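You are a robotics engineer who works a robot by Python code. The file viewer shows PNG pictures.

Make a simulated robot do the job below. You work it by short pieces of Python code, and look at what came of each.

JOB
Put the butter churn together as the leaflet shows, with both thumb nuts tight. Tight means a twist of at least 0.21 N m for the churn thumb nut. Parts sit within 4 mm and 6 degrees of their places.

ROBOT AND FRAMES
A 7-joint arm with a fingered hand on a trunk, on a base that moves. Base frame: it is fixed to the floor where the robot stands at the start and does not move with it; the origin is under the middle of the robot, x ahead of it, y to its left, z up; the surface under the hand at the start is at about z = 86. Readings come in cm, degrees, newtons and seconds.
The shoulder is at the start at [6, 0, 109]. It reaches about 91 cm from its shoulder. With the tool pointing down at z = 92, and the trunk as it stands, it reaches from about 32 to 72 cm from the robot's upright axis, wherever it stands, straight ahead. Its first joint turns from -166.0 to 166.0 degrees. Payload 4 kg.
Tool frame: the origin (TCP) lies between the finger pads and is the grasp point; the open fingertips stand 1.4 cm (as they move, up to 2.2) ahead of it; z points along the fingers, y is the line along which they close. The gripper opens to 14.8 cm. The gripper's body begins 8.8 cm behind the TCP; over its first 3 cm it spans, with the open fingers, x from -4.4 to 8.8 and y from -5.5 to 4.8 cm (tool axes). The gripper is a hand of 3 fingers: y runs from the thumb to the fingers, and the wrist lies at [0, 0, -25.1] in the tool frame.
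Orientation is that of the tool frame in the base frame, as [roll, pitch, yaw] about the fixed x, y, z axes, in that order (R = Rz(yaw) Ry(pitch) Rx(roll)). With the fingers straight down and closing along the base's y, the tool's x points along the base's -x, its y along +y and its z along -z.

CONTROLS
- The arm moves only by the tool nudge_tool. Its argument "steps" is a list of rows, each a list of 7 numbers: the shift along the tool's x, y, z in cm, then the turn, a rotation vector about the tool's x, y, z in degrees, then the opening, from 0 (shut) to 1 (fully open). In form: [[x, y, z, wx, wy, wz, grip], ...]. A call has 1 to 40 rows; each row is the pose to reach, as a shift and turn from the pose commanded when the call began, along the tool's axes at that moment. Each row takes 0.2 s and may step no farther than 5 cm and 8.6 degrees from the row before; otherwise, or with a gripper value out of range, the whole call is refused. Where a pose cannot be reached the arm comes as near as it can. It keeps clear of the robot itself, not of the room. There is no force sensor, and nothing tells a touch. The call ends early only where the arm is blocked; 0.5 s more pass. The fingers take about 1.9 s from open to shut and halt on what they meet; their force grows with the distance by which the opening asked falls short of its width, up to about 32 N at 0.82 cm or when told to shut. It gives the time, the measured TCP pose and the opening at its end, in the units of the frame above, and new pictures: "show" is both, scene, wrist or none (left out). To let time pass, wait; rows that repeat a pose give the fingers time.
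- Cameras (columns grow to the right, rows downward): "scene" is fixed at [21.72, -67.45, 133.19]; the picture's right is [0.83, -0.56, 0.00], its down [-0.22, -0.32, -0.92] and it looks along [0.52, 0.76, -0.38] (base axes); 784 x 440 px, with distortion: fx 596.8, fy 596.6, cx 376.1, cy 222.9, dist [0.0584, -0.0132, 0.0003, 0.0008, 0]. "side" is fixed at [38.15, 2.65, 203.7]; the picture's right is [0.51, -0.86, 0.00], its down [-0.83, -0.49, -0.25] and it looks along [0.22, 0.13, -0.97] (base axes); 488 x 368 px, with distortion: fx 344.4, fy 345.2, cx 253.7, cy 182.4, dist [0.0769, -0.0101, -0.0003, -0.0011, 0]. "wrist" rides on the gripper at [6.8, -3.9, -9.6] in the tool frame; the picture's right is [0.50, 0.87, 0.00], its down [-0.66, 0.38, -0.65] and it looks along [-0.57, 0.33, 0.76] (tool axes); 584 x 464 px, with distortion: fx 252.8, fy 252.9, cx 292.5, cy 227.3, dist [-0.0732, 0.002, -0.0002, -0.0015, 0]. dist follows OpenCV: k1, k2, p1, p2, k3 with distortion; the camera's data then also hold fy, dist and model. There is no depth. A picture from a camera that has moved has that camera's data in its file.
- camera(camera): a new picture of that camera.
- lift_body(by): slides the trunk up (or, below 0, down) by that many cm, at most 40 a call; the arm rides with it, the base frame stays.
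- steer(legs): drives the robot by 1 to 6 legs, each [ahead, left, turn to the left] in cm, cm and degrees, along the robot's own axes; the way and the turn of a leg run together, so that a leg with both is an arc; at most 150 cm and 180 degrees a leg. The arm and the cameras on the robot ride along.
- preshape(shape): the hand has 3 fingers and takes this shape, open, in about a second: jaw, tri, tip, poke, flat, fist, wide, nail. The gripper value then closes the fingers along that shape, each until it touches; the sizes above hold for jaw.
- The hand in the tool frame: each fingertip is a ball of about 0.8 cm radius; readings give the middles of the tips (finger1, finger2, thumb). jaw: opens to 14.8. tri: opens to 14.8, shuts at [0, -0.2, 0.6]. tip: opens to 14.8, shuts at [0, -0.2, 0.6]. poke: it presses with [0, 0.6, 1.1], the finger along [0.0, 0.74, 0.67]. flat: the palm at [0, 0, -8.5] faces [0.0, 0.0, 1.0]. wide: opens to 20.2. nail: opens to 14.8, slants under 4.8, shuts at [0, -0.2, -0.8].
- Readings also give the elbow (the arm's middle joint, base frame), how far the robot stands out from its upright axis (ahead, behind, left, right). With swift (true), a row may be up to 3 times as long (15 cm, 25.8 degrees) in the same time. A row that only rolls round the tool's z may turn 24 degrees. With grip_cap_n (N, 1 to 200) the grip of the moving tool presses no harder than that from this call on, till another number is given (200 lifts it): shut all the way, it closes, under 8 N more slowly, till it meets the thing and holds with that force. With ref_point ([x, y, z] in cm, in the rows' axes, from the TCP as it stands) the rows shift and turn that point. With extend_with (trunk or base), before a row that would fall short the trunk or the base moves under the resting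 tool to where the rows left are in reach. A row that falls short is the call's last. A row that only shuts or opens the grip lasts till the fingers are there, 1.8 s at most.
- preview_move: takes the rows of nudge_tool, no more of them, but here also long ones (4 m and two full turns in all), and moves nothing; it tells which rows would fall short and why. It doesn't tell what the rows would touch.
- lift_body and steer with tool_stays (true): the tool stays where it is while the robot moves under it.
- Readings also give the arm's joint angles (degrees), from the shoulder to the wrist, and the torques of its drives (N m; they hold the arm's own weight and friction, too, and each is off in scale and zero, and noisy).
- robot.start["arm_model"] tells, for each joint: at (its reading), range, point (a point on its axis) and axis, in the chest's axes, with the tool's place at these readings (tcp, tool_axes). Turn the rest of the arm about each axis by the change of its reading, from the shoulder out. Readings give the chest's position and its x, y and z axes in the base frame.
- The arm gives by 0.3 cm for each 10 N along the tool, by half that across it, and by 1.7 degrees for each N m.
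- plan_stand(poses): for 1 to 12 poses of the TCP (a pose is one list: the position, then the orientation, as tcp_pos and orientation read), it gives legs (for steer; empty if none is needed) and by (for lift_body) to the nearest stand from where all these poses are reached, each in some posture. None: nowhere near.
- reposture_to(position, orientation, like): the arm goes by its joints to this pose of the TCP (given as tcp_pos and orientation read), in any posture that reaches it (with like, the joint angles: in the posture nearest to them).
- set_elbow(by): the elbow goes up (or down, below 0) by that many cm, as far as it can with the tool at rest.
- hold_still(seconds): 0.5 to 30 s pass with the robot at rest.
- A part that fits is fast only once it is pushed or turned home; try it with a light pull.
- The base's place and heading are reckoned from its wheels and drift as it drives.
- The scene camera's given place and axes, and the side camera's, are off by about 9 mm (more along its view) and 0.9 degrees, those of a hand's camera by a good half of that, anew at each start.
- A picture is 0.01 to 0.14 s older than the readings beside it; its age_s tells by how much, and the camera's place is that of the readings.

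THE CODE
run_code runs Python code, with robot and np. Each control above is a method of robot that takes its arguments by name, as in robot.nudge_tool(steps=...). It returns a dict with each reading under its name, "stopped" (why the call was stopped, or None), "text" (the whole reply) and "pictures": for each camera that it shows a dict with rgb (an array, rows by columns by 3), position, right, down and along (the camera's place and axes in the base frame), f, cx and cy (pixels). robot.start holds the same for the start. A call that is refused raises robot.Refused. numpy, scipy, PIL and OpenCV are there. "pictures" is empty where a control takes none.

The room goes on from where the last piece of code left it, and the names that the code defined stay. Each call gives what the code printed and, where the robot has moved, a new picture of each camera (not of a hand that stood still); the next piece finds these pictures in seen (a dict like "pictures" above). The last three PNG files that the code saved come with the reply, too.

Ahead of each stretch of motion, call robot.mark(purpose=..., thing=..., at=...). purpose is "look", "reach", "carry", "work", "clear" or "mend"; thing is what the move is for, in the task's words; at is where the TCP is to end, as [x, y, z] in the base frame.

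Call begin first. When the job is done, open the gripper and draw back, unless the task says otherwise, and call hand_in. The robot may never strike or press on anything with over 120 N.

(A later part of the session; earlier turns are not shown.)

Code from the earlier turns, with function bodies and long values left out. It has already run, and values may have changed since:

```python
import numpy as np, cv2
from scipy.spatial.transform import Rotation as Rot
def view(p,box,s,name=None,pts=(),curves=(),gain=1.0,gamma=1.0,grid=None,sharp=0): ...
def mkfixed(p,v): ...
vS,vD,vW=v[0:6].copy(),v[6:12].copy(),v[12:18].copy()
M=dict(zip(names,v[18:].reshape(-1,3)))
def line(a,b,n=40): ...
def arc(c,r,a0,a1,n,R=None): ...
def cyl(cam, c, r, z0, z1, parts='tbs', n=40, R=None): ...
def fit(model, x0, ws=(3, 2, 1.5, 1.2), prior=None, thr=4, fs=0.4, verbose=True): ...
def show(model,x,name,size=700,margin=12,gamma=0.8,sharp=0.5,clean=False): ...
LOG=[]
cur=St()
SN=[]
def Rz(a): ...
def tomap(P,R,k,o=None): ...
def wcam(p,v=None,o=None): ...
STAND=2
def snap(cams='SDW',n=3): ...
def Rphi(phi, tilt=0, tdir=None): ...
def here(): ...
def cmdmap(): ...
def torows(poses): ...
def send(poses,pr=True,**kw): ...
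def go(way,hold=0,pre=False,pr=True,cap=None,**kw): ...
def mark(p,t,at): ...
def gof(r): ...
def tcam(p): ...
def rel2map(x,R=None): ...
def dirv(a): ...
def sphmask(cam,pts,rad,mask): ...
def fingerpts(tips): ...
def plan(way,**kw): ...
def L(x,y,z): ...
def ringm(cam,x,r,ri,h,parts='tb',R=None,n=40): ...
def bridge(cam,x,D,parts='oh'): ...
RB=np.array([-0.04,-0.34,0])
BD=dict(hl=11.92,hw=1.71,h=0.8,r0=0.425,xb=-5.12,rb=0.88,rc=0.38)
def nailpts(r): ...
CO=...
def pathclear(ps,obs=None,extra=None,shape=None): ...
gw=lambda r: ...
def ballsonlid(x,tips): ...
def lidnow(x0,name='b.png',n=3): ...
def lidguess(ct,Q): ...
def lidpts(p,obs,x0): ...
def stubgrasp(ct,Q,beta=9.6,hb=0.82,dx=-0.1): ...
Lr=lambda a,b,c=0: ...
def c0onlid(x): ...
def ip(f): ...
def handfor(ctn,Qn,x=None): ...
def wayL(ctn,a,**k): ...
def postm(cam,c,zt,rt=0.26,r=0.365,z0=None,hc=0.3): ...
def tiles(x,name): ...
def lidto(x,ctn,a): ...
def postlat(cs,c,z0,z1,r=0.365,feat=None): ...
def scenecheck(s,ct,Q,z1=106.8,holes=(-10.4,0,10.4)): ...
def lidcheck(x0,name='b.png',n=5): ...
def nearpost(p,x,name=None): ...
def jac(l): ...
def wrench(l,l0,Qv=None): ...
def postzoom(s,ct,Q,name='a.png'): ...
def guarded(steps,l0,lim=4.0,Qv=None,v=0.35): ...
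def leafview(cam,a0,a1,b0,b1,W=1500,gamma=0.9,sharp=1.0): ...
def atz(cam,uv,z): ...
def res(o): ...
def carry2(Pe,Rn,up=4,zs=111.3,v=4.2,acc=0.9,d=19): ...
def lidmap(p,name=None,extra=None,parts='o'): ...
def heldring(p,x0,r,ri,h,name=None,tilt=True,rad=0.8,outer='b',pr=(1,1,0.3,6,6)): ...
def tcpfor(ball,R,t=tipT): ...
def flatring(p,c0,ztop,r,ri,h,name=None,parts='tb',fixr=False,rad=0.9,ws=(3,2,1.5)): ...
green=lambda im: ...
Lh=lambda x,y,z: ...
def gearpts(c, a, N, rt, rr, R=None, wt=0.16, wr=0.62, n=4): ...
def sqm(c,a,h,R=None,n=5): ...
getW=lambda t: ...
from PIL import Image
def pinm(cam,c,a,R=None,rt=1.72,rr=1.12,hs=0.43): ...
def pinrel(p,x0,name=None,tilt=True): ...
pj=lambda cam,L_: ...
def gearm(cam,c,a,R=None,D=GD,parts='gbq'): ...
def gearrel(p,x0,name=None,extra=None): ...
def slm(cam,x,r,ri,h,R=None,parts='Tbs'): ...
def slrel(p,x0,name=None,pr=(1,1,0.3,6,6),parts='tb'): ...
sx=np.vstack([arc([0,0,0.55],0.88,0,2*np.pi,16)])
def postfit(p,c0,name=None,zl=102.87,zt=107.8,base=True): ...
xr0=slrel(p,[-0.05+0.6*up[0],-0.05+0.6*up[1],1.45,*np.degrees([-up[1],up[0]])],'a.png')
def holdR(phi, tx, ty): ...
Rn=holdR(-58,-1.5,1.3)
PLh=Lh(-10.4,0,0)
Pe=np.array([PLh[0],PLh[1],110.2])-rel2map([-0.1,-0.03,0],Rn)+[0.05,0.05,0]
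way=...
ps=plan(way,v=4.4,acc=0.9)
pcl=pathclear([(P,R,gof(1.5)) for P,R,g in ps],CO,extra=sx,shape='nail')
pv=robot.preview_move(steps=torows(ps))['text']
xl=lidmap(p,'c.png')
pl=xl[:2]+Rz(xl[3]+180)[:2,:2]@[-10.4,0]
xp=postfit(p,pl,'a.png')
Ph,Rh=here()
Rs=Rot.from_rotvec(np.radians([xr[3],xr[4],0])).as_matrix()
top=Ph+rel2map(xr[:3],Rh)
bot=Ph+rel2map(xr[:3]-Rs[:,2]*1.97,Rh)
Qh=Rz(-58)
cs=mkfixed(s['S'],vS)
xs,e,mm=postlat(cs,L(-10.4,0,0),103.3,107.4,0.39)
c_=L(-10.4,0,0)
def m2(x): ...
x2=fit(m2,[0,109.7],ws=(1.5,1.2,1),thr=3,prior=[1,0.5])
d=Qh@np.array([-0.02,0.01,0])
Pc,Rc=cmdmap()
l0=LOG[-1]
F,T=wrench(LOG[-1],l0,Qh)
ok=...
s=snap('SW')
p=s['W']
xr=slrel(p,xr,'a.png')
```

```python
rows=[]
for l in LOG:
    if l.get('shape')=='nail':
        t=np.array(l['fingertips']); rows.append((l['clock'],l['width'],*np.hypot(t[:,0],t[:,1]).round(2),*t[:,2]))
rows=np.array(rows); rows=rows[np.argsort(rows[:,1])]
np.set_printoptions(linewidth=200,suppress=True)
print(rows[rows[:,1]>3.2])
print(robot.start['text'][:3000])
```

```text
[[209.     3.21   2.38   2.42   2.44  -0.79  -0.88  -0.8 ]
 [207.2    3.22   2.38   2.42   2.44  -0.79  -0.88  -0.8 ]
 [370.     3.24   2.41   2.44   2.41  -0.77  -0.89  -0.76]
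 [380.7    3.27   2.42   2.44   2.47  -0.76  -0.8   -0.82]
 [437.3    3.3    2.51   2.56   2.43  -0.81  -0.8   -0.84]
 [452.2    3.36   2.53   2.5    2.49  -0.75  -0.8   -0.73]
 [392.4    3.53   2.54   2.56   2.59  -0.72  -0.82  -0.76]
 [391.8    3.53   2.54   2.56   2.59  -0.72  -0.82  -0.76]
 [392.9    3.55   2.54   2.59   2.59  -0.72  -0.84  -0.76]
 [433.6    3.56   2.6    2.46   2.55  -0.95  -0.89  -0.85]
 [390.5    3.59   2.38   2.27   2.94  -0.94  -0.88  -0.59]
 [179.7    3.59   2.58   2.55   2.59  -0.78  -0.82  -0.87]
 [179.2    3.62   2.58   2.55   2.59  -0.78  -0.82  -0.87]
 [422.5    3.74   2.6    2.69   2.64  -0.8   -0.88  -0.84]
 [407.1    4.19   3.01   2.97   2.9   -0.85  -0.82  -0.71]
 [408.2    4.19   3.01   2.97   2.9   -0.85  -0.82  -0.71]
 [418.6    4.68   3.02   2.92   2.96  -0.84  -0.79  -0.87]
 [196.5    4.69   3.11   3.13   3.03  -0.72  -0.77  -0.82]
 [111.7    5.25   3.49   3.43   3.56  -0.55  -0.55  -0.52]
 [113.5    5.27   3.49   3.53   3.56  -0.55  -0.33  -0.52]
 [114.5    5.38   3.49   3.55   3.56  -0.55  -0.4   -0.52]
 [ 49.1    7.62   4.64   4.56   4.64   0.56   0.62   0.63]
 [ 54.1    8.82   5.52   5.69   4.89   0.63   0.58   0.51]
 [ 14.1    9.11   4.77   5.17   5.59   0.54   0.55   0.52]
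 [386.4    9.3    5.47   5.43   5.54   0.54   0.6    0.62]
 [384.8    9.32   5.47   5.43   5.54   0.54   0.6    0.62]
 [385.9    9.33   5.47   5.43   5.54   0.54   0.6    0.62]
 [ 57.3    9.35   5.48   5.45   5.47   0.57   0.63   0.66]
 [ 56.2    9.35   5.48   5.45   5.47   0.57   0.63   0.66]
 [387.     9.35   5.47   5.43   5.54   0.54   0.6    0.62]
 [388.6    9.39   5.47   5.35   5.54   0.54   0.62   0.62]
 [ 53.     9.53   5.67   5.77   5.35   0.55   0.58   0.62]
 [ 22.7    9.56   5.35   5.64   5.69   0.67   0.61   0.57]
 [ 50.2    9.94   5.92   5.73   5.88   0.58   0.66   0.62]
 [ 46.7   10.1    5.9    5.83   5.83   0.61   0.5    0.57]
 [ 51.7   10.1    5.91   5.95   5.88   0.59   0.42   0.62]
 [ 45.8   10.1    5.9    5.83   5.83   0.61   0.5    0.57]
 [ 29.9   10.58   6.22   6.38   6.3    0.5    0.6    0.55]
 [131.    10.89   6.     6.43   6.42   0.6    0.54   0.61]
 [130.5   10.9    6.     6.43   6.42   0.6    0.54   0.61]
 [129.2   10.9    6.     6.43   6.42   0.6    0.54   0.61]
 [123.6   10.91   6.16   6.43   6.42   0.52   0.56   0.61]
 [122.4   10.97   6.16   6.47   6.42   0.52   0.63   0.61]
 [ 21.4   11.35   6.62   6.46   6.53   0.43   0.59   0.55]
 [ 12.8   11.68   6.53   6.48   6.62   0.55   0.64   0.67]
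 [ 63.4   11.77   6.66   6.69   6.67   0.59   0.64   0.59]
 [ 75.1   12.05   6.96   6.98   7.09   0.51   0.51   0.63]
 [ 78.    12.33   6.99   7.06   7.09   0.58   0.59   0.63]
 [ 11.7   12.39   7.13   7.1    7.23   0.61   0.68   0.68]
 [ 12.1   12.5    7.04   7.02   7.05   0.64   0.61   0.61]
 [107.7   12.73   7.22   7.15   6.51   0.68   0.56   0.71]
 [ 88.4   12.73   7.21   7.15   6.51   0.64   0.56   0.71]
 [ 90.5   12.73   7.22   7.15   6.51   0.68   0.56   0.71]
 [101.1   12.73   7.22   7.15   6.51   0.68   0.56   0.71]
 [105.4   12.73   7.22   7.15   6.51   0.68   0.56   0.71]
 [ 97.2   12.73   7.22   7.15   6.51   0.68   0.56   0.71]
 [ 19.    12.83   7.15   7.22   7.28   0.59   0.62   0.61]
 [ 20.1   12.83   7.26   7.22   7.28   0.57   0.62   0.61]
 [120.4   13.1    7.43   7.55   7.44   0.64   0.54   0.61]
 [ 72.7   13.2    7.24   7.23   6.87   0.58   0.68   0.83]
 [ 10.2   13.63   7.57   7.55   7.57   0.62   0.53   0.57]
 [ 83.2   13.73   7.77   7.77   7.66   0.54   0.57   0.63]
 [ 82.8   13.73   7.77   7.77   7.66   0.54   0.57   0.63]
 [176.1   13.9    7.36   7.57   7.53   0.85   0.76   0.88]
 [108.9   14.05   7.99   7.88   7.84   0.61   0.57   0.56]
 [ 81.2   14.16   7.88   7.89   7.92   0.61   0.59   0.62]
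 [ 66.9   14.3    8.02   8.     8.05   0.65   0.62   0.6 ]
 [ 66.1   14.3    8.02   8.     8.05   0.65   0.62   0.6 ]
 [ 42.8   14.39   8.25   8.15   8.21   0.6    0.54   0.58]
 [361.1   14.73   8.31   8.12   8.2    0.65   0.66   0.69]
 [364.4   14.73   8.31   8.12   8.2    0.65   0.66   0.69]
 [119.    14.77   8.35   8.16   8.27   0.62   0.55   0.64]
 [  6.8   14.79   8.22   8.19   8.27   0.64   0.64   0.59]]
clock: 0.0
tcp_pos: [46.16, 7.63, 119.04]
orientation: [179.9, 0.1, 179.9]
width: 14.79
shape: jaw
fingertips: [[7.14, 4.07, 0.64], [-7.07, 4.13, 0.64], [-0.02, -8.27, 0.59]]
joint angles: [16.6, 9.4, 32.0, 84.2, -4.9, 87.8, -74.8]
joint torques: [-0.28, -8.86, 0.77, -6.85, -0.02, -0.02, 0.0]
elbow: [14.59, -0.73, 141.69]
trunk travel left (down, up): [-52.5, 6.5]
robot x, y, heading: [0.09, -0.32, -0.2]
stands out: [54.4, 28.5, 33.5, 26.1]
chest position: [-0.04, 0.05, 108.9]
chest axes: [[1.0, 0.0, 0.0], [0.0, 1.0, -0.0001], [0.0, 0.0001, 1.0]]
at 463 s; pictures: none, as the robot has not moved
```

```python
last=None
for l in LOG:
    t=np.array(l['fingertips']); key=(l.get('shape'),tuple((t*2).round().ravel()))
    if key!=last and l['clock']<362: print(l['clock'],l.get('shape'),l['width'],l['tcp_pos'],l['fingertips'])
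    last=key
```

```text
[50.43, 71.22, 101.5] [[5.39, 2.98, 0.52], [-5.53, 3.29, 0.56], [0.03, -6.42, 0.61]]
129.2 nail 10.9 [65.78, 25.0, 101.74] [[5.22, 2.96, 0.6], [-5.55, 3.25, 0.54], [0.03, -6.42, 0.61]]
131.9 jaw 14.26 [65.56, 25.17, 98.81] [[6.92, 3.97, 0.68], [-6.91, 4.03, 0.59], [-0.03, -7.99, 0.72]]
135.4 jaw 3.73 [72.82, 50.97, 107.61] [[1.84, 1.09, 0.45], [-1.78, 0.95, 0.44], [0.0, -2.65, 0.47]]
138.4 jaw 0.37 [72.8, 50.76, 103.46] [[0.8, 0.38, 0.46], [-0.86, 0.47, 0.51], [-0.01, -0.78, 0.52]]
144.4 jaw 0.4 [65.73, 25.02, 108.46] [[0.8, 0.38, 0.46], [-0.86, 0.47, 0.51], [-0.01, -0.66, 0.49]]
145.9 jaw 0.41 [65.8, 25.1, 105.6] [[0.7, 0.4, 0.54], [-0.86, 0.47, 0.51], [-0.01, -0.66, 0.49]]
147.8 jaw 4.29 [65.87, 25.12, 105.69] [[2.61, 1.5, 0.56], [-2.59, 1.52, 0.63], [0.02, -3.0, 0.59]]
149.2 jaw 5.44 [65.82, 25.16, 111.77] [[3.15, 1.85, 0.58], [-3.06, 1.8, 0.63], [-0.06, -3.6, 0.63]]
155.2 jaw 4.59 [81.23, -28.89, 89.53] [[2.66, 1.47, 0.57], [-2.72, 1.5, 0.59], [0.0, -3.04, 0.63]]
156.1 jaw 2.41 [81.23, -28.89, 89.55] [[1.92, 1.11, 0.63], [-1.88, 1.12, 0.63], [0.0, -1.79, 0.63]]
161.0 jaw 1.48 [66.45, 24.89, 110.01] [[1.31, 0.64, 0.61], [-1.69, 0.95, 0.54], [0.0, -1.25, 0.57]]
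164.2 jaw 1.6 [65.94, 24.14, 100.28] [[1.31, 0.64, 0.61], [-1.69, 0.95, 0.54], [0.05, -1.29, 0.42]]
165.6 jaw 3.05 [65.94, 24.14, 100.32] [[2.03, 1.2, 0.58], [-2.03, 1.13, 0.64], [-0.04, -2.42, 0.58]]
171.7 jaw 3.74 [68.56, -28.13, 88.39] [[2.4, 1.45, 0.59], [-2.3, 1.34, 0.54], [0.03, -2.7, 0.56]]
173.6 jaw 0.0 [68.68, -28.14, 88.4] [[0.6, 0.3, 0.63], [-0.48, 0.26, 0.61], [-0.06, -0.56, 0.49]]
176.1 nail 13.9 [73.42, -26.92, 92.49] [[6.39, 3.65, 0.85], [-6.52, 3.85, 0.76], [-0.07, -7.53, 0.88]]
179.2 nail 3.62 [73.83, -26.41, 87.02] [[2.22, 1.31, -0.78], [-2.2, 1.28, -0.82], [0.03, -2.59, -0.87]]
181.0 nail 1.77 [73.82, -26.59, 86.79] [[1.48, 0.83, -0.85], [-1.25, 0.71, -0.76], [-0.01, -1.7, -0.78]]
186.5 nail 1.82 [66.63, 24.45, 107.72] [[1.54, 0.77, -0.89], [-1.32, 0.72, -0.92], [0.02, -1.62, -0.87]]
188.1 nail 1.85 [66.38, 24.56, 103.57] [[1.54, 0.77, -0.89], [-1.32, 0.72, -0.92], [0.01, -1.82, -0.91]]
190.8 nail 2.84 [66.44, 24.32, 100.32] [[1.94, 1.16, -0.8], [-1.97, 1.09, -0.76], [0.01, -2.18, -0.82]]
196.5 nail 4.69 [89.26, -16.26, 88.26] [[2.72, 1.51, -0.72], [-2.71, 1.57, -0.77], [0.07, -3.03, -0.82]]
198.0 nail 1.92 [89.26, -16.27, 88.28] [[1.69, 1.02, -0.74], [-1.47, 0.75, -0.8], [0.02, -1.77, -0.8]]
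202.6 nail 1.75 [66.36, 24.02, 109.35] [[1.68, 0.92, -0.96], [-1.33, 0.68, -0.98], [-0.04, -1.6, -0.83]]
207.2 nail 3.22 [66.47, 24.29, 100.8] [[2.08, 1.15, -0.79], [-2.12, 1.17, -0.88], [-0.01, -2.44, -0.8]]
209.9 jaw 14.48 [66.56, 24.09, 110.07] [[6.9, 3.98, 0.69], [-6.82, 3.95, 0.75], [-0.04, -8.05, 0.74]]
213.8 jaw 2.93 [97.39, -11.38, 91.41] [[1.57, 0.88, 0.53], [-1.8, 0.96, 0.51], [0.0, -2.03, 0.47]]
215.4 jaw 3.17 [97.72, -11.3, 88.39] [[2.16, 1.19, 0.56], [-2.05, 1.23, 0.56], [0.04, -2.36, 0.54]]
216.1 jaw 1.77 [97.68, -11.34, 88.41] [[1.73, 0.9, 0.56], [-1.68, 0.93, 0.55], [-0.06, -1.67, 0.58]]
226.5 jaw 2.77 [66.12, 24.28, 100.32] [[1.95, 1.15, 0.66], [-1.88, 1.15, 0.62], [0.07, -2.13, 0.67]]
228.4 jaw 6.2 [66.05, 24.16, 111.52] [[3.46, 1.92, 0.62], [-3.46, 2.05, 0.57], [0.02, -3.91, 0.6]]
234.2 jaw 10.71 [64.34, 75.17, 91.81] [[5.32, 3.06, 0.55], [-5.4, 3.08, 0.6], [0.02, -6.25, 0.59]]
235.3 jaw 10.17 [64.37, 75.1, 88.61] [[5.11, 2.9, 0.57], [-5.07, 2.91, 0.6], [-0.01, -5.92, 0.6]]
236.6 jaw 8.73 [64.36, 75.12, 88.6] [[4.39, 2.51, 0.63], [-4.52, 2.59, 0.58], [0.02, -5.34, 0.64]]
238.3 jaw 8.61 [64.17, 75.02, 91.93] [[4.3, 2.56, 0.58], [-4.39, 2.58, 0.61], [0.0, -5.19, 0.61]]
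247.1 jaw 10.77 [66.34, 24.45, 103.27] [[5.44, 3.14, 0.6], [-5.39, 3.05, 0.57], [0.03, -6.29, 0.6]]
248.6 jaw 12.81 [66.26, 24.54, 111.24] [[6.21, 3.61, 0.6], [-6.22, 3.61, 0.72], [0.0, -7.2, 0.66]]
252.0 jaw 13.24 [46.04, 53.94, 91.76] [[6.4, 3.64, 0.7], [-6.38, 3.68, 0.59], [0.01, -7.44, 0.56]]
254.9 jaw 11.84 [45.69, 53.85, 88.19] [[5.62, 3.18, 0.5], [-5.77, 3.35, 0.6], [-0.02, -6.6, 0.58]]
264.2 jaw 13.53 [66.48, 24.65, 101.97] [[6.59, 3.82, 0.66], [-6.5, 3.84, 0.57], [0.06, -7.54, 0.61]]
265.6 jaw 14.63 [66.39, 24.65, 111.15] [[6.97, 4.11, 0.65], [-7.12, 4.09, 0.6], [0.02, -8.16, 0.61]]
266.5 wide 20.01 [66.4, 24.65, 111.11] [[9.43, 5.48, -1.15], [-9.45, 5.43, -1.11], [0.08, -10.8, -1.29]]
271.8 wide 17.98 [74.53, 62.17, 91.27] [[8.27, 4.79, -0.29], [-8.25, 4.75, -0.22], [-0.03, -9.68, -0.46]]
273.1 wide 17.53 [74.56, 61.85, 87.85] [[8.44, 4.87, -0.28], [-8.46, 4.87, -0.47], [-0.02, -9.72, -0.36]]
274.4 wide 15.21 [74.68, 61.83, 88.01] [[6.88, 3.98, 0.56], [-7.19, 4.2, 0.43], [0.06, -8.56, 0.31]]
276.1 wide 12.97 [74.73, 61.59, 90.43] [[4.19, 2.65, 1.19], [-4.53, 2.48, 1.13], [-0.07, -6.15, 0.86]]
281.2 wide 12.04 [74.6, 61.77, 95.34] [[6.26, 3.57, 0.65], [-6.2, 3.65, 0.53], [-0.06, -7.31, 0.52]]
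283.3 wide 20.18 [72.78, 60.69, 90.92] [[9.52, 5.49, -1.16], [-9.56, 5.51, -1.14], [-0.08, -10.93, -1.31]]
285.9 wide 15.53 [72.6, 60.3, 87.89] [[6.52, 4.53, 0.54], [-6.75, 4.6, 0.18], [0.02, -9.82, -0.36]]
287.4 wide 16.74 [72.53, 60.34, 88.45] [[7.25, 4.45, 0.34], [-7.54, 4.71, 0.11], [0.01, -9.66, -0.28]]
288.9 wide 18.9 [72.51, 60.46, 87.69] [[8.85, 5.06, -0.69], [-9.02, 5.21, -0.8], [0.02, -10.33, -0.94]]
291.8 wide 16.83 [73.06, 59.87, 87.61] [[7.39, 4.67, -0.06], [-7.49, 4.74, 0.01], [-0.08, -9.9, -0.59]]
292.7 wide 16.53 [73.04, 59.87, 87.78] [[6.88, 4.25, 0.38], [-7.72, 4.57, 0.08], [-0.02, -10.26, -0.75]]
293.3 wide 16.33 [73.03, 59.87, 87.77] [[6.88, 4.25, 0.38], [-7.49, 4.52, 0.33], [-0.02, -10.26, -0.75]]
294.6 wide 15.75 [73.05, 59.79, 88.51] [[6.67, 3.99, 0.51], [-6.58, 3.99, 0.6], [-0.01, -10.28, -0.64]]
296.3 wide 19.29 [73.0, 59.79, 88.54] [[8.9, 5.15, -0.66], [-8.98, 5.21, -0.79], [0.04, -10.32, -1.04]]
298.1 wide 17.57 [73.83, 64.91, 90.82] [[8.29, 4.8, -0.34], [-8.34, 4.8, -0.38], [0.0, -9.67, -0.29]]
299.2 wide 16.98 [74.12, 64.99, 88.49] [[7.96, 4.52, -0.11], [-8.03, 4.56, -0.03], [0.06, -9.25, -0.11]]
300.7 wide 14.68 [74.1, 64.98, 88.51] [[6.56, 3.73, 0.63], [-7.36, 4.19, 0.36], [-0.09, -8.77, 0.34]]
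301.7 wide 13.81 [74.1, 64.98, 88.51] [[5.43, 3.18, 0.6], [-7.45, 4.13, 0.48], [-0.09, -8.77, 0.34]]
302.7 wide 13.34 [74.08, 65.06, 88.48] [[5.12, 2.98, 0.6], [-6.92, 4.34, 0.63], [0.01, -8.28, 0.47]]
304.1 wide 11.97 [74.4, 64.85, 89.76] [[4.44, 2.34, 0.69], [-6.43, 3.96, 0.76], [-0.03, -6.73, 0.86]]
306.6 wide 16.4 [74.04, 64.95, 89.67] [[7.96, 4.61, 0.0], [-7.99, 4.63, 0.1], [-0.06, -9.21, 0.06]]
309.2 wide 15.45 [64.1, 56.74, 92.85] [[7.4, 4.19, 0.36], [-7.32, 4.27, 0.39], [0.07, -8.48, 0.32]]
310.5 wide 14.54 [64.31, 56.71, 90.03] [[7.0, 4.02, 0.53], [-6.92, 4.02, 0.56], [-0.06, -8.08, 0.66]]
311.2 wide 13.25 [64.35, 56.75, 90.1] [[6.15, 3.57, 0.63], [-6.34, 3.55, 0.65], [-0.02, -7.47, 0.57]]
314.3 wide 8.04 [64.36, 56.76, 90.1] [[2.4, 1.35, 0.61], [-2.67, 1.46, 0.59], [0.0, -7.77, 0.57]]
316.5 wide 5.44 [64.34, 56.68, 90.24] [[0.88, 0.68, 0.58], [-0.98, 0.68, 0.5], [-0.02, -7.1, 0.59]]
318.5 wide 5.44 [64.34, 56.68, 90.24] [[0.88, 0.68, 0.58], [-0.94, 0.77, 0.61], [-0.02, -7.1, 0.59]]
320.0 wide 6.47 [64.35, 56.76, 90.12] [[1.84, 1.02, 0.26], [-1.85, 1.12, 0.37], [-0.01, -5.31, 0.55]]
321.1 wide 6.61 [64.36, 56.78, 90.14] [[3.63, 2.15, 0.63], [-3.49, 1.96, 0.56], [-0.03, -4.14, 0.59]]
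323.4 wide 15.0 [67.08, 59.21, 90.1] [[7.24, 4.17, 0.46], [-7.28, 4.21, 0.49], [-0.04, -8.38, 0.51]]
328.9 wide 6.32 [66.92, 59.17, 90.18] [[0.95, 0.61, 0.67], [-1.08, 0.56, 0.58], [0.0, -8.06, 0.65]]
329.6 wide 5.61 [66.96, 59.05, 90.12] [[0.82, 0.61, 0.62], [-0.92, 0.75, 0.55], [-0.02, -7.34, 0.58]]
332.9 wide 5.45 [67.14, 59.05, 91.21] [[0.82, 0.8, 0.65], [-0.9, 0.9, 0.71], [0.01, -7.11, 0.47]]
342.6 wide 5.43 [56.62, 13.88, 111.39] [[0.73, 1.04, 0.69], [-0.81, 1.09, 0.63], [0.0, -6.97, 0.53]]
358.1 wide 15.32 [68.74, 19.44, 104.15] [[7.38, 4.18, 0.56], [-7.49, 4.2, 0.37], [0.06, -8.52, 0.45]]
361.1 nail 14.73 [69.31, 23.72, 113.39] [[7.24, 4.07, 0.65], [-7.0, 4.11, 0.66], [0.01, -8.2, 0.69]]
at 463 s; pictures: none, as the robot has not moved
```

```python
for l in LOG:
    if 362<l['clock']<407:
        t=np.array(l['fingertips']); print(l['clock'],l['width'],l['tcp_pos'],np.hypot(t[:,0],t[:,1]).round(2),t[:,2])
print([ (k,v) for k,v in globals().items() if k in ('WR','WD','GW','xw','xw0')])
pw=[s_ for s_ in SN if 'W' in s_ and 369<s_['W']['clock']<402]
print([(s_['W']['clock'],list(s_)) for s_ in pw])
```

```text
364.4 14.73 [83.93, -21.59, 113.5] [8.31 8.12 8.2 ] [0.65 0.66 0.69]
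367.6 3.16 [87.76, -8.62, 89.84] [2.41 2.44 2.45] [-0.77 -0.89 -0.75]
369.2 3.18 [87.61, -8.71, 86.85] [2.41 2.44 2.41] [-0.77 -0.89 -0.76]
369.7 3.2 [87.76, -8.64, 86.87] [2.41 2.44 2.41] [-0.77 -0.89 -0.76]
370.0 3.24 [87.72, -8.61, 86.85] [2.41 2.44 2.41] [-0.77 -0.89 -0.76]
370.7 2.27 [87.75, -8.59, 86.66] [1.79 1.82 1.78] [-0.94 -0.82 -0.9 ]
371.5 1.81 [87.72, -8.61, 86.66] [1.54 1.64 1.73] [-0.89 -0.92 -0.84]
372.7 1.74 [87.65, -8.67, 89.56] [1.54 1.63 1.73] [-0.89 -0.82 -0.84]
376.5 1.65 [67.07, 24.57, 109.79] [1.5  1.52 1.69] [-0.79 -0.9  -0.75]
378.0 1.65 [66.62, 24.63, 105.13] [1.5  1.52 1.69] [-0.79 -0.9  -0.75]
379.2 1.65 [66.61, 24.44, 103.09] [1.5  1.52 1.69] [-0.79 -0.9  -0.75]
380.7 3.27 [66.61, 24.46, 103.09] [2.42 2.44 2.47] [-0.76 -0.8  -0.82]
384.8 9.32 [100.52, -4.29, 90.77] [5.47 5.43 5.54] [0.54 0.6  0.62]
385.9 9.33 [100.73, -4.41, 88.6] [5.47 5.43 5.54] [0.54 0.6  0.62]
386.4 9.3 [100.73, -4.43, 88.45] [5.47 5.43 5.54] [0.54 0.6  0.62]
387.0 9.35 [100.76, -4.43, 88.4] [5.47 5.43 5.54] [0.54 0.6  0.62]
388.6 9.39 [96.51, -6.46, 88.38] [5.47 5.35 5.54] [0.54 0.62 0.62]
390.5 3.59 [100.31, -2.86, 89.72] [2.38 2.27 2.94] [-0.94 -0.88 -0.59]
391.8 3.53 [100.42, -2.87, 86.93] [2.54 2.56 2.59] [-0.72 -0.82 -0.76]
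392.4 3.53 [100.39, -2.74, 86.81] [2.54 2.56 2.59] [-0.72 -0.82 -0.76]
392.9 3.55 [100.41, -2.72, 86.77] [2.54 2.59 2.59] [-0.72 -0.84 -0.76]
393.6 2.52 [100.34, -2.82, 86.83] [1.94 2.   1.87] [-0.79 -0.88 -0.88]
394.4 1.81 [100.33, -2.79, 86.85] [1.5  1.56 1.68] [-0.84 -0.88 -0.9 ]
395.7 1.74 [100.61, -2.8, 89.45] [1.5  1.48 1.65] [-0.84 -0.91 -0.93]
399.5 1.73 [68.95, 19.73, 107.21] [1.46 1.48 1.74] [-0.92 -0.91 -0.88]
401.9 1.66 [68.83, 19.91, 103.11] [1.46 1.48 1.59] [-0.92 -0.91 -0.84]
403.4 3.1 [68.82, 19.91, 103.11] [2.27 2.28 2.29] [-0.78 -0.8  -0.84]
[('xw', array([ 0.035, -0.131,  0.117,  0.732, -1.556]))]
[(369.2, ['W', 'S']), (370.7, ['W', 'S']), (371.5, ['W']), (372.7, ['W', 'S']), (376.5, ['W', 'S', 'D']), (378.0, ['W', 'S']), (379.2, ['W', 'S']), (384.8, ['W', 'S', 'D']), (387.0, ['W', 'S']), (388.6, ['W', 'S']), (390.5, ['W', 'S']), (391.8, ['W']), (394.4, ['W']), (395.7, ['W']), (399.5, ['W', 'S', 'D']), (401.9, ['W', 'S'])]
at 463 s; pictures: none, as the robot has not moved
```

```python
g=lambda t:[s_ for s_ in SN if 'W' in s_ and s_['W']['clock']==t][-1]
t=[view(g(k)['W'],(225,160,365,300),5,gamma=0.8,sharp=0.5,grid=20) for k in (370.7,372.7)]
Image.fromarray(np.hstack(t)).save('a.png')
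S_=g(376.5)['S']; cs_=mkfixed(S_,vS); uv=cs_.proj(np.array([65.2,24.1,110.3]))
view(S_,(uv[0]-40,uv[1]-30,uv[0]+40,uv[1]+30),14,'b.png',gamma=0.8,sharp=0.6)
ct=tcam(g(372.7)['W']); 
x=fit(lambda x:ringm(ct,[x[0],x[1],x[2]],x[3],x[4],0.36),[0,-0.1,0.4,1.15,0.6],ws=(4,3,2,1.5),thr=3,prior=[1,1,0.02,0.3,0.3])
```

```text
fit [-0.112 -0.142  0.4    1.076  0.601] sd [0.024 0.008 0.027 0.008 0.008] med 0.18 n 46 / 80
at 463 s; pictures: a.png, b.png
```

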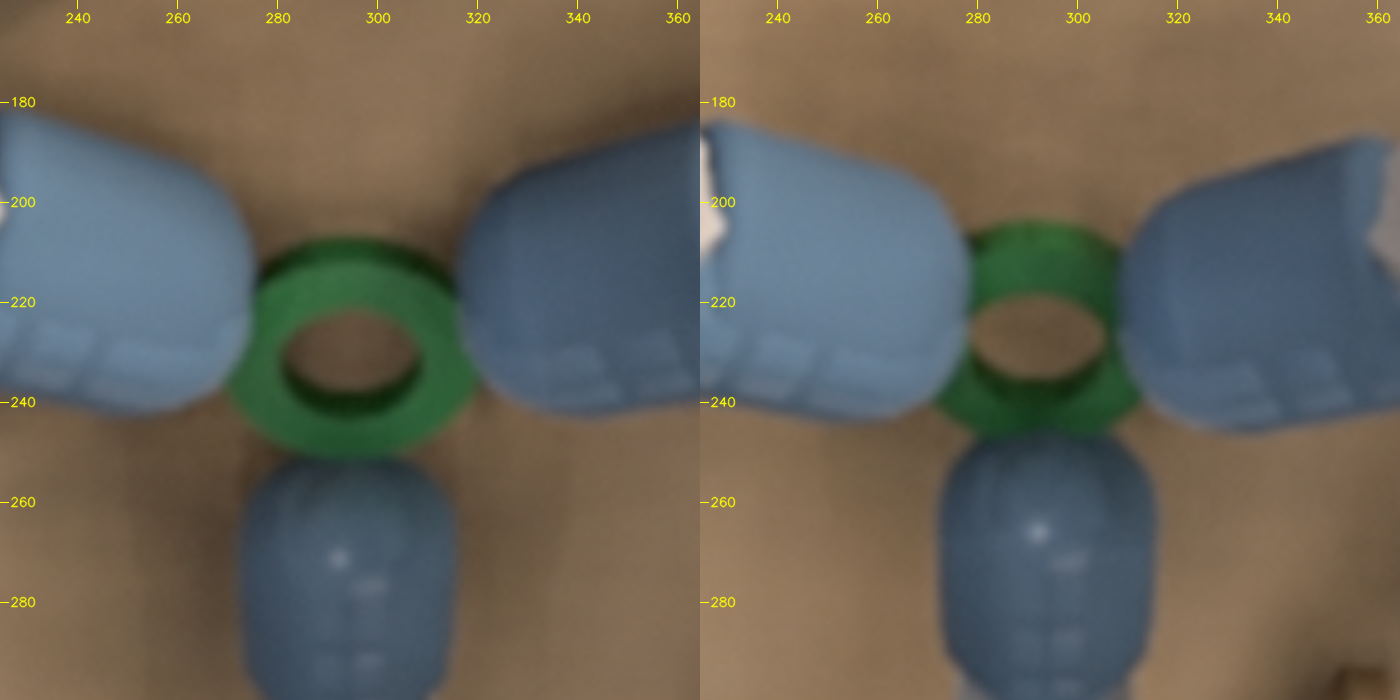

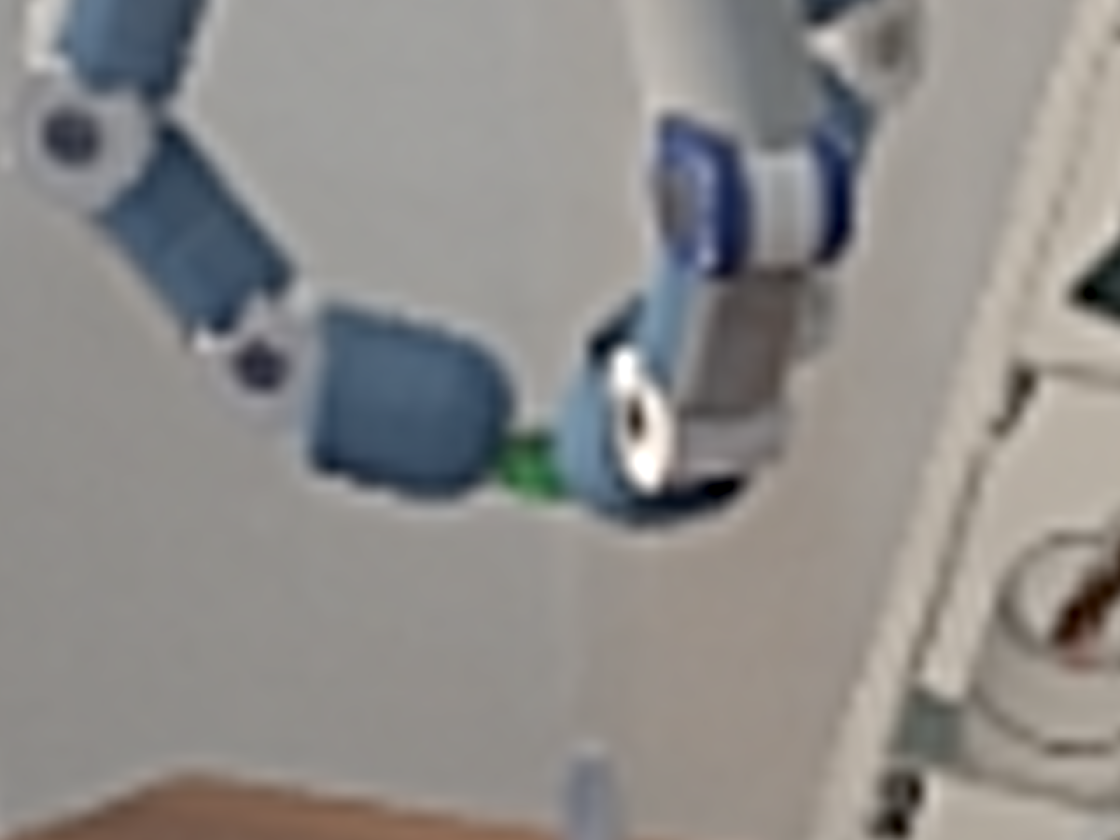

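```python
Pc,Rc=cmdmap()
mark('clear','black sleeve',Pc+[0,0,6])
send([(Pc,Rc,gof(2.3))],pr=False); print(cur.r['fingertips'])
BR=M['bridge'][:3]+RB+[-0.08,-0.03,0]; ba=M['bridge'][3]
Rg=Rphi(ba-150); Pg=np.array([BR[0],BR[1],86.9])+0.86*dirv(ba-90)
Ph_=Pg+[0,0,3.3]; e=Ph_[:2]-Pc[:2]; e/=np.linalg.norm(e)
way=[dict(P=Pc+[0,0,6.6],b=1.7),dict(P=np.array([*(Pc[:2]+e*30),110.2]),R=Rphi(-100),b=8),dict(P=Ph_+[0,0,5],R=Rg,g=gof(3.8),b=4),dict(P=Ph_)]
ps=plan(way,v=4.4,acc=0.9)
pcl=pathclear(ps,{**CO},shape='nail'); print(len(ps),pcl)
pv=robot.preview_move(steps=torows(ps))['text']; print(pv[:300])
if min(v[0] for k,v in pcl.items())>0.5 and 'every row' in pv:
    mark('reach','metal bridge',Pg); send(ps)
    s=snap(); p=s['W']
    view(s['S'],(230,110,380,190),8,'b.png',gamma=0.8,sharp=0.5,grid=10);
```

```text
[[1.88, 1.1, -0.92], [-1.94, 1.13, -0.85], [0.02, -2.27, -0.73]]
21 {'postL': (0.8, 2), 'postR': (2.57, 8), 'shaft': (3.14, 0), 'jar': (2.05, 0), 'leaf': (20.19, 0), 'wall': (30.02, 17), 'gear': (2.19, 7)}
every row is in reach
fingertips at the last pose, as now bent (base frame): [[77.1, -22.2, 91.1], [73.3, -23.1, 91.0], [74.5, -19.3, 91.0]]
t 468.9 map [ 73.12 -21.96  90.17] phi -136.7 meas-cmd [-0.13 -0.02 -0.03] [ 0.22 -0.05 -0.16] w 5.95 g 0.405 
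  q [11.0, 31.7, -22.0, 121.2, 22.7, 31.2, 43.8] tq [-0.08, -12.58, -1.12, -4.05, 0.08, -0.1, -0.06] chest z 114.3 
  tips [[3.28, 1.89, -0.09], [-3.29, 1.87, -0.07], [-0.04, -3.79, -0.07]]
at 469 s; pictures: scene, wrist, side, b.png
```

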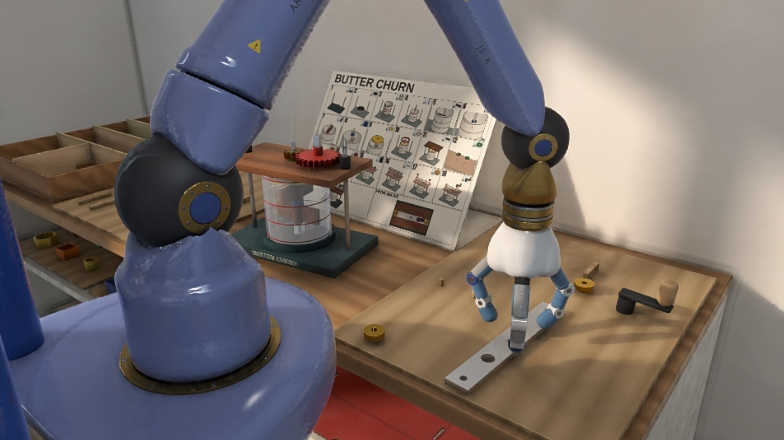

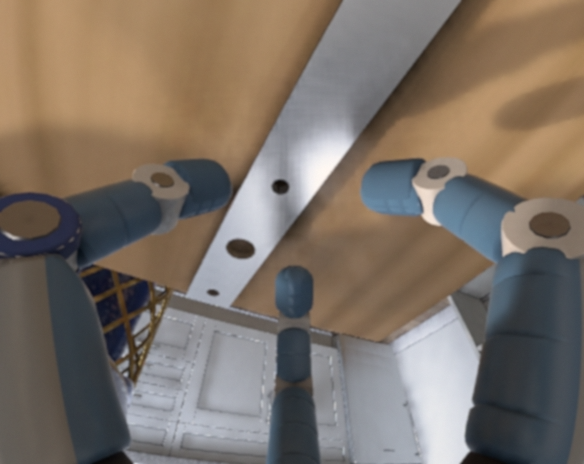

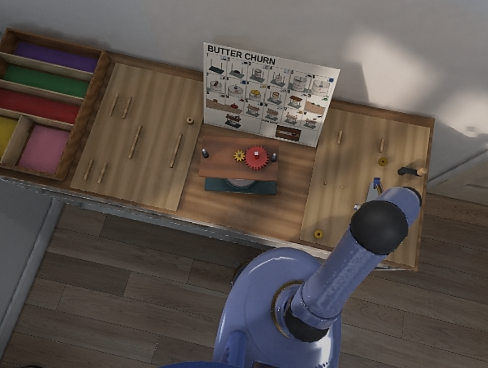

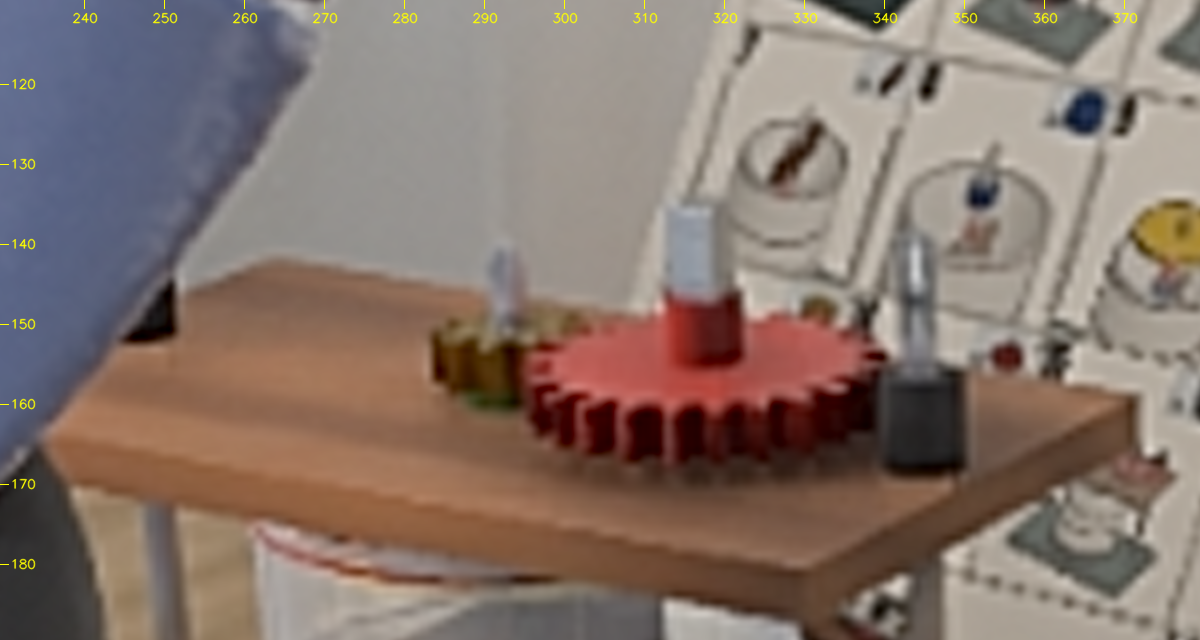

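```python
def handmask(p,rad=1.05):
    ct=tcam(p); mk=np.zeros(p['rgb'].shape[:2],np.uint8)
    F=fingerpts(p['tips']); sphmask(ct,F@Rphi(0).T,rad,mk)
    r_=float(np.hypot(p['tips'][:,0],p['tips'][:,1]).mean())
    if p['shape']=='nail' and r_<3.7:
        X,rd=nailpts(r_); sphmask(ct,X@Rphi(0).T,rad+0.05,mk)
    p['mask']=mk>0
cw=wcam(p); handmask(p,1.1); print(BD)
def mm(x):
    D=dict(BD); D.update(hw=x[4],rb=x[5],rc=x[6],r0=x[7],xb=x[8]); return bridge(cw,x[:4],D,'oh')
c0=atz(cw,(280,186),87.63); print(c0,BR)
x=fit(mm,[c0[0],c0[1],87.63,13.4,1.71,0.88,0.38,0.43,-5.12],ws=(4,3,2,1.5,1.2),thr=3,prior=[1,1,0.3,3,0.1,0.1,0.1,0.1,0.1])
show(mm,x,'a.png',1000,margin=5); xb=x; print(here()[0])
```

```text
{'hl': 11.92, 'hw': 1.71, 'h': 0.8, 'r0': 0.425, 'xb': -5.12, 'rb': 0.88, 'rc': 0.38}
[ 72.885 -21.146  87.63 ] [ 73.044 -21.105  87.634]
fit [ 72.898 -21.141  87.713  13.4     1.694   0.876   0.419   0.405  -5.098] sd [0.018 0.01  0.022 0.03  0.005 0.009 0.007 0.012 0.017] med 0.14 n 116 / 156
[ 73.116 -21.947  90.254]
at 469 s; pictures: a.png
```

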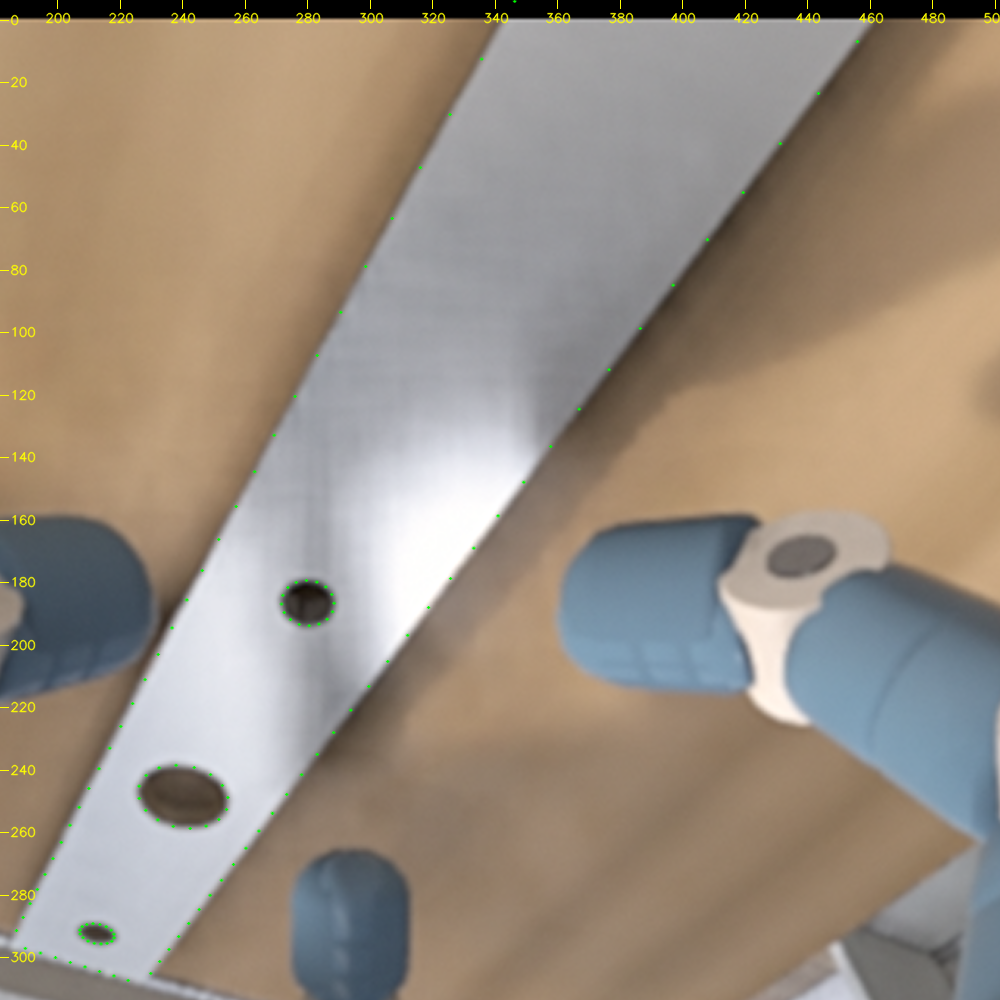

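```python
Ph=here()[0]; Pc,Rc=cmdmap(); l0=LOG[-1]
tgt=np.array([xb[0],xb[1],0])+0.83*dirv(13.4-90)+0.1*dirv(13.4)+(Pc-Ph)*[1,1,0]; print(tgt,Pc)
T=lambda z:np.array([tgt[0],tgt[1],z])
ps=plan([dict(P=T(88.8),b=0.5),dict(P=T(87.65))],v=1.4,acc=0.5)
ps+=[(T(87.4),Rc,gof(3.68)),(T(87.15),Rc,gof(3.55)),(T(86.95),Rc,gof(3.45))]
send(ps); print(wrench(LOG[-1],l0))
s=snap('SW'); p=s['W']
view(p,(170,110,410,350),4,'a.png',gamma=0.8,sharp=0.5,grid=20)
view(s['S'],(470,300,570,380),10,'b.png',gamma=0.8,sharp=0.5,grid=10);
```

```text
[ 73.315 -21.92    0.   ] [ 73.244 -21.941  90.2  ]
t 470.5 map [ 73.13 -21.89  87.13] phi -136.6 meas-cmd [-0.19  0.03  0.18] [ 0.32 -0.03 -0.06] w 4.75 g 0.358 
  q [13.5, 35.9, -19.0, 121.0, 25.4, 27.0, 41.4] tq [0.21, -11.48, -1.01, -3.47, 0.12, -0.42, -0.04] chest z 114.3 
  tips [[2.45, 1.5, -0.47], [-2.44, 1.48, -0.45], [0.02, -3.22, -0.47]]
(array([-0. ,  0.4,  4.3]), array([0.03, 0.25, 0.02]))
at 470 s; pictures: scene, wrist, side, a.png, b.png
```

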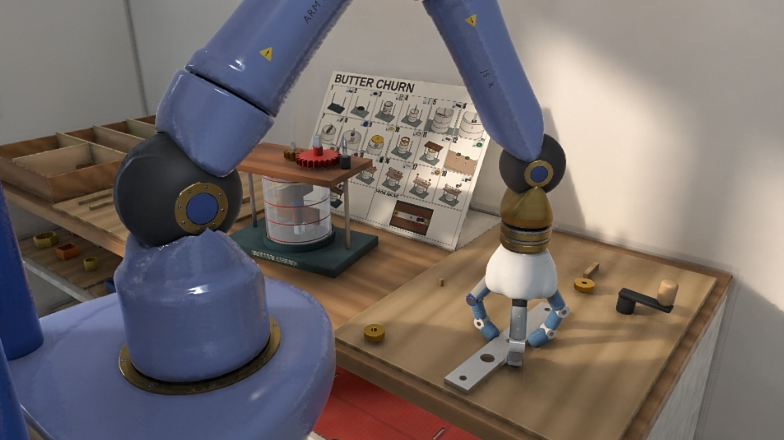

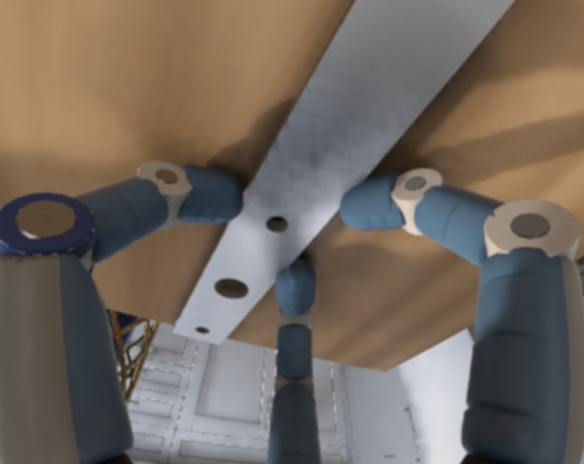

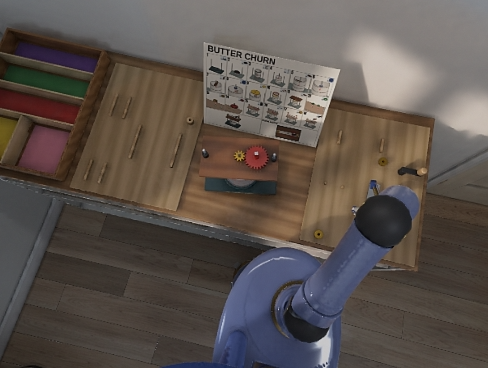

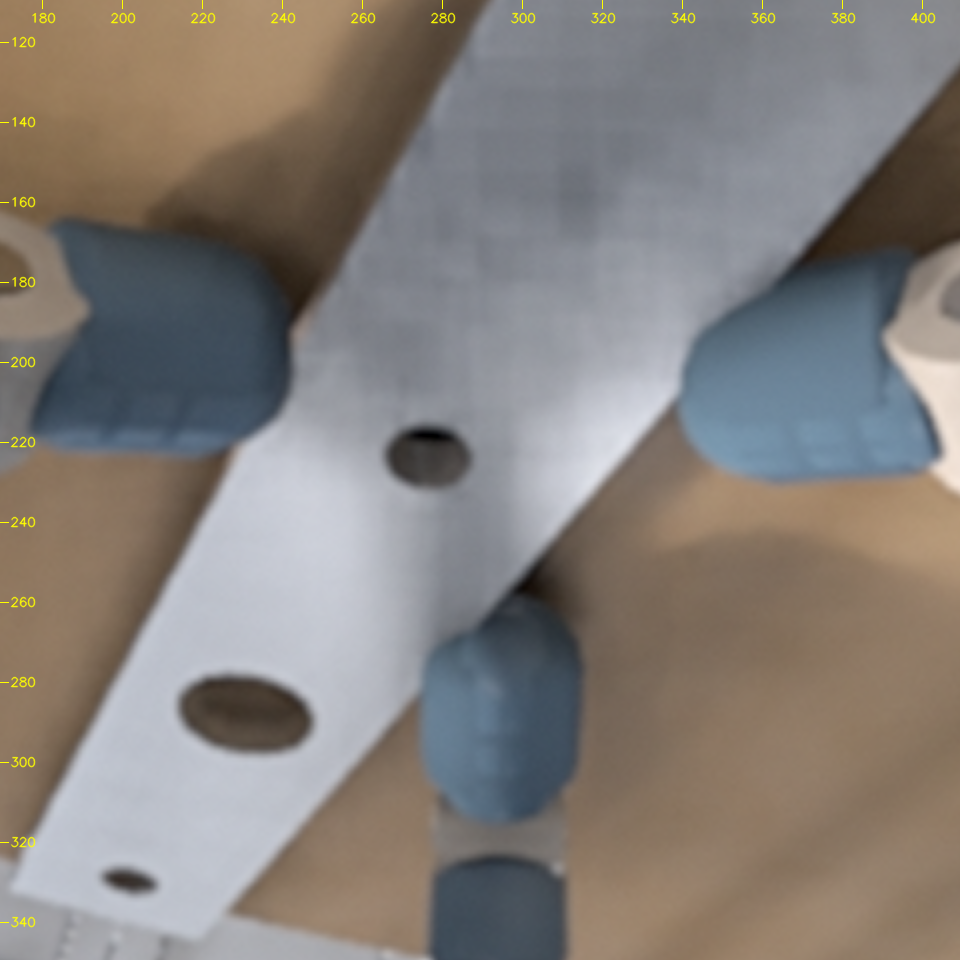

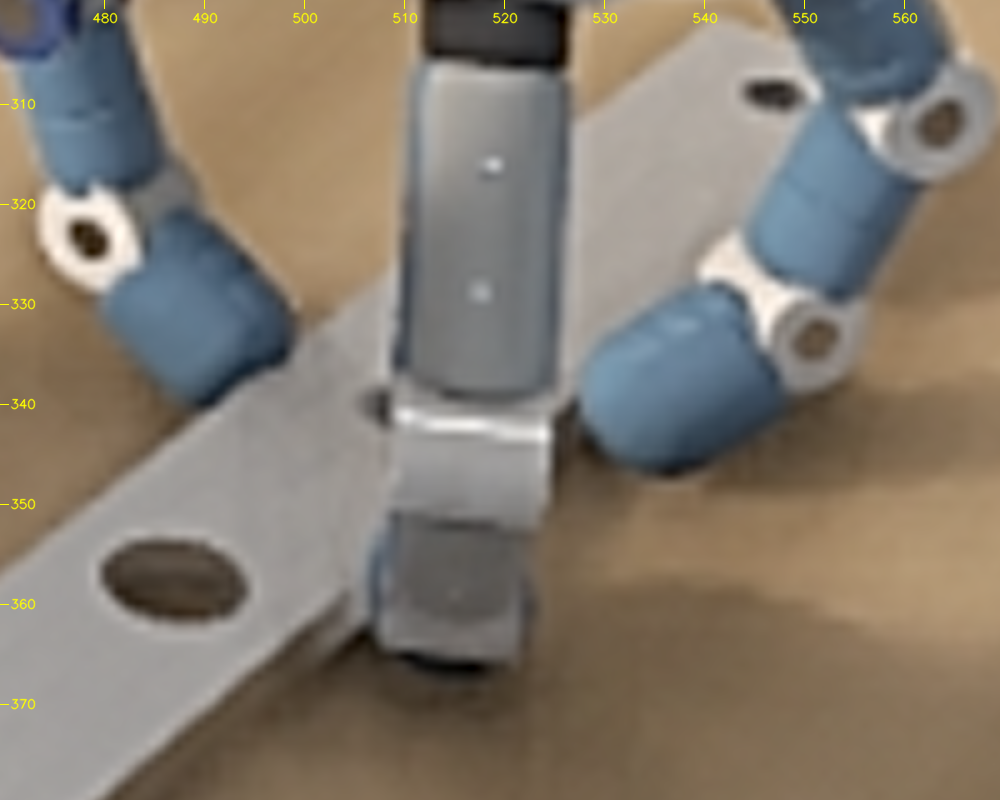

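```python
Pc,Rc=cmdmap()
send([(Pc-[0,0,0.1],Rc,0),(Pc-[0,0,0.2],Rc,0)]+[(Pc-[0,0,0.2],Rc,0)]*3,grip_cap_n=14); print(wrench(LOG[-1],l0))
s=snap('SW'); p=s['W']
def brrel(p,x0,name=None,tilt=True):
    ct=tcam(p); handmask(p,1.05)
    def mm(x):
        R=Rot.from_rotvec(np.radians([0,0,x[3]])).as_matrix()@Rot.from_rotvec(np.radians([x[4],x[5],0])).as_matrix()
        c=np.array(x[:3]); Lp=lambda a,b,c_=0:c+R@np.array([a,b,c_]); hl,hw=BD['hl'],BD['hw']; o=[]
        for sg in (-1,1): o.append(line(Lp(-hl,sg*hw),Lp(9,sg*hw),60)[1:-1])
        o.append(line(Lp(-hl,-hw),Lp(-hl,hw),10)[1:-1])
        for xx,r in ((-10.4,BD['r0']),(BD['xb'],BD['rb']),(0,BD['rc'])): o.append(arc(Lp(xx,0),r,0,2*np.pi*15/16,16,R))
        return [(ct,k) for k in o]
    x=fit(mm,x0,ws=(5,3,2,1.5,1.2),thr=3,prior=[1,1,0.5,5]+([5,5] if tilt else [0.01,0.01]))
    if name: show(mm,x,name,900,margin=5)
    return x
BD.update(hw=1.70,rb=0.876,rc=0.42,r0=0.42,xb=-5.12)
xr0=brrel(p,[*(0.83*dirv(-120)[:2]),0.75,150,0,0],'a.png')
view(s['S'],(470,300,570,380),10,'b.png',gamma=0.8,sharp=0.5,grid=10);
```

```text
t 471.6 map [ 73.18 -21.83  86.9 ] phi -136.6 meas-cmd [-0.14  0.09  0.15] [ 0.24 -0.15 -0.06] w 4.26 g 0.000 
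  q [13.6, 36.3, -18.7, 121.1, 25.7, 26.4, 41.2] tq [-0.05, -12.51, -1.15, -3.62, 0.01, -0.05, -0.02] chest z 114.3 
  tips [[1.75, 1.46, -1.06], [-1.7, 1.47, -1.07], [0.02, -3.02, -0.79]]
(array([ 0.8, -0.2, -0. ]), array([0.16, 0.05, 0.04]))
fit [ -0.37   -0.743   0.754 149.863   0.964   0.234] sd [0.021 0.008 0.019 0.031 0.41  0.066] med 0.16 n 142 / 172
at 472 s; pictures: scene, wrist, side, a.png, b.png
```

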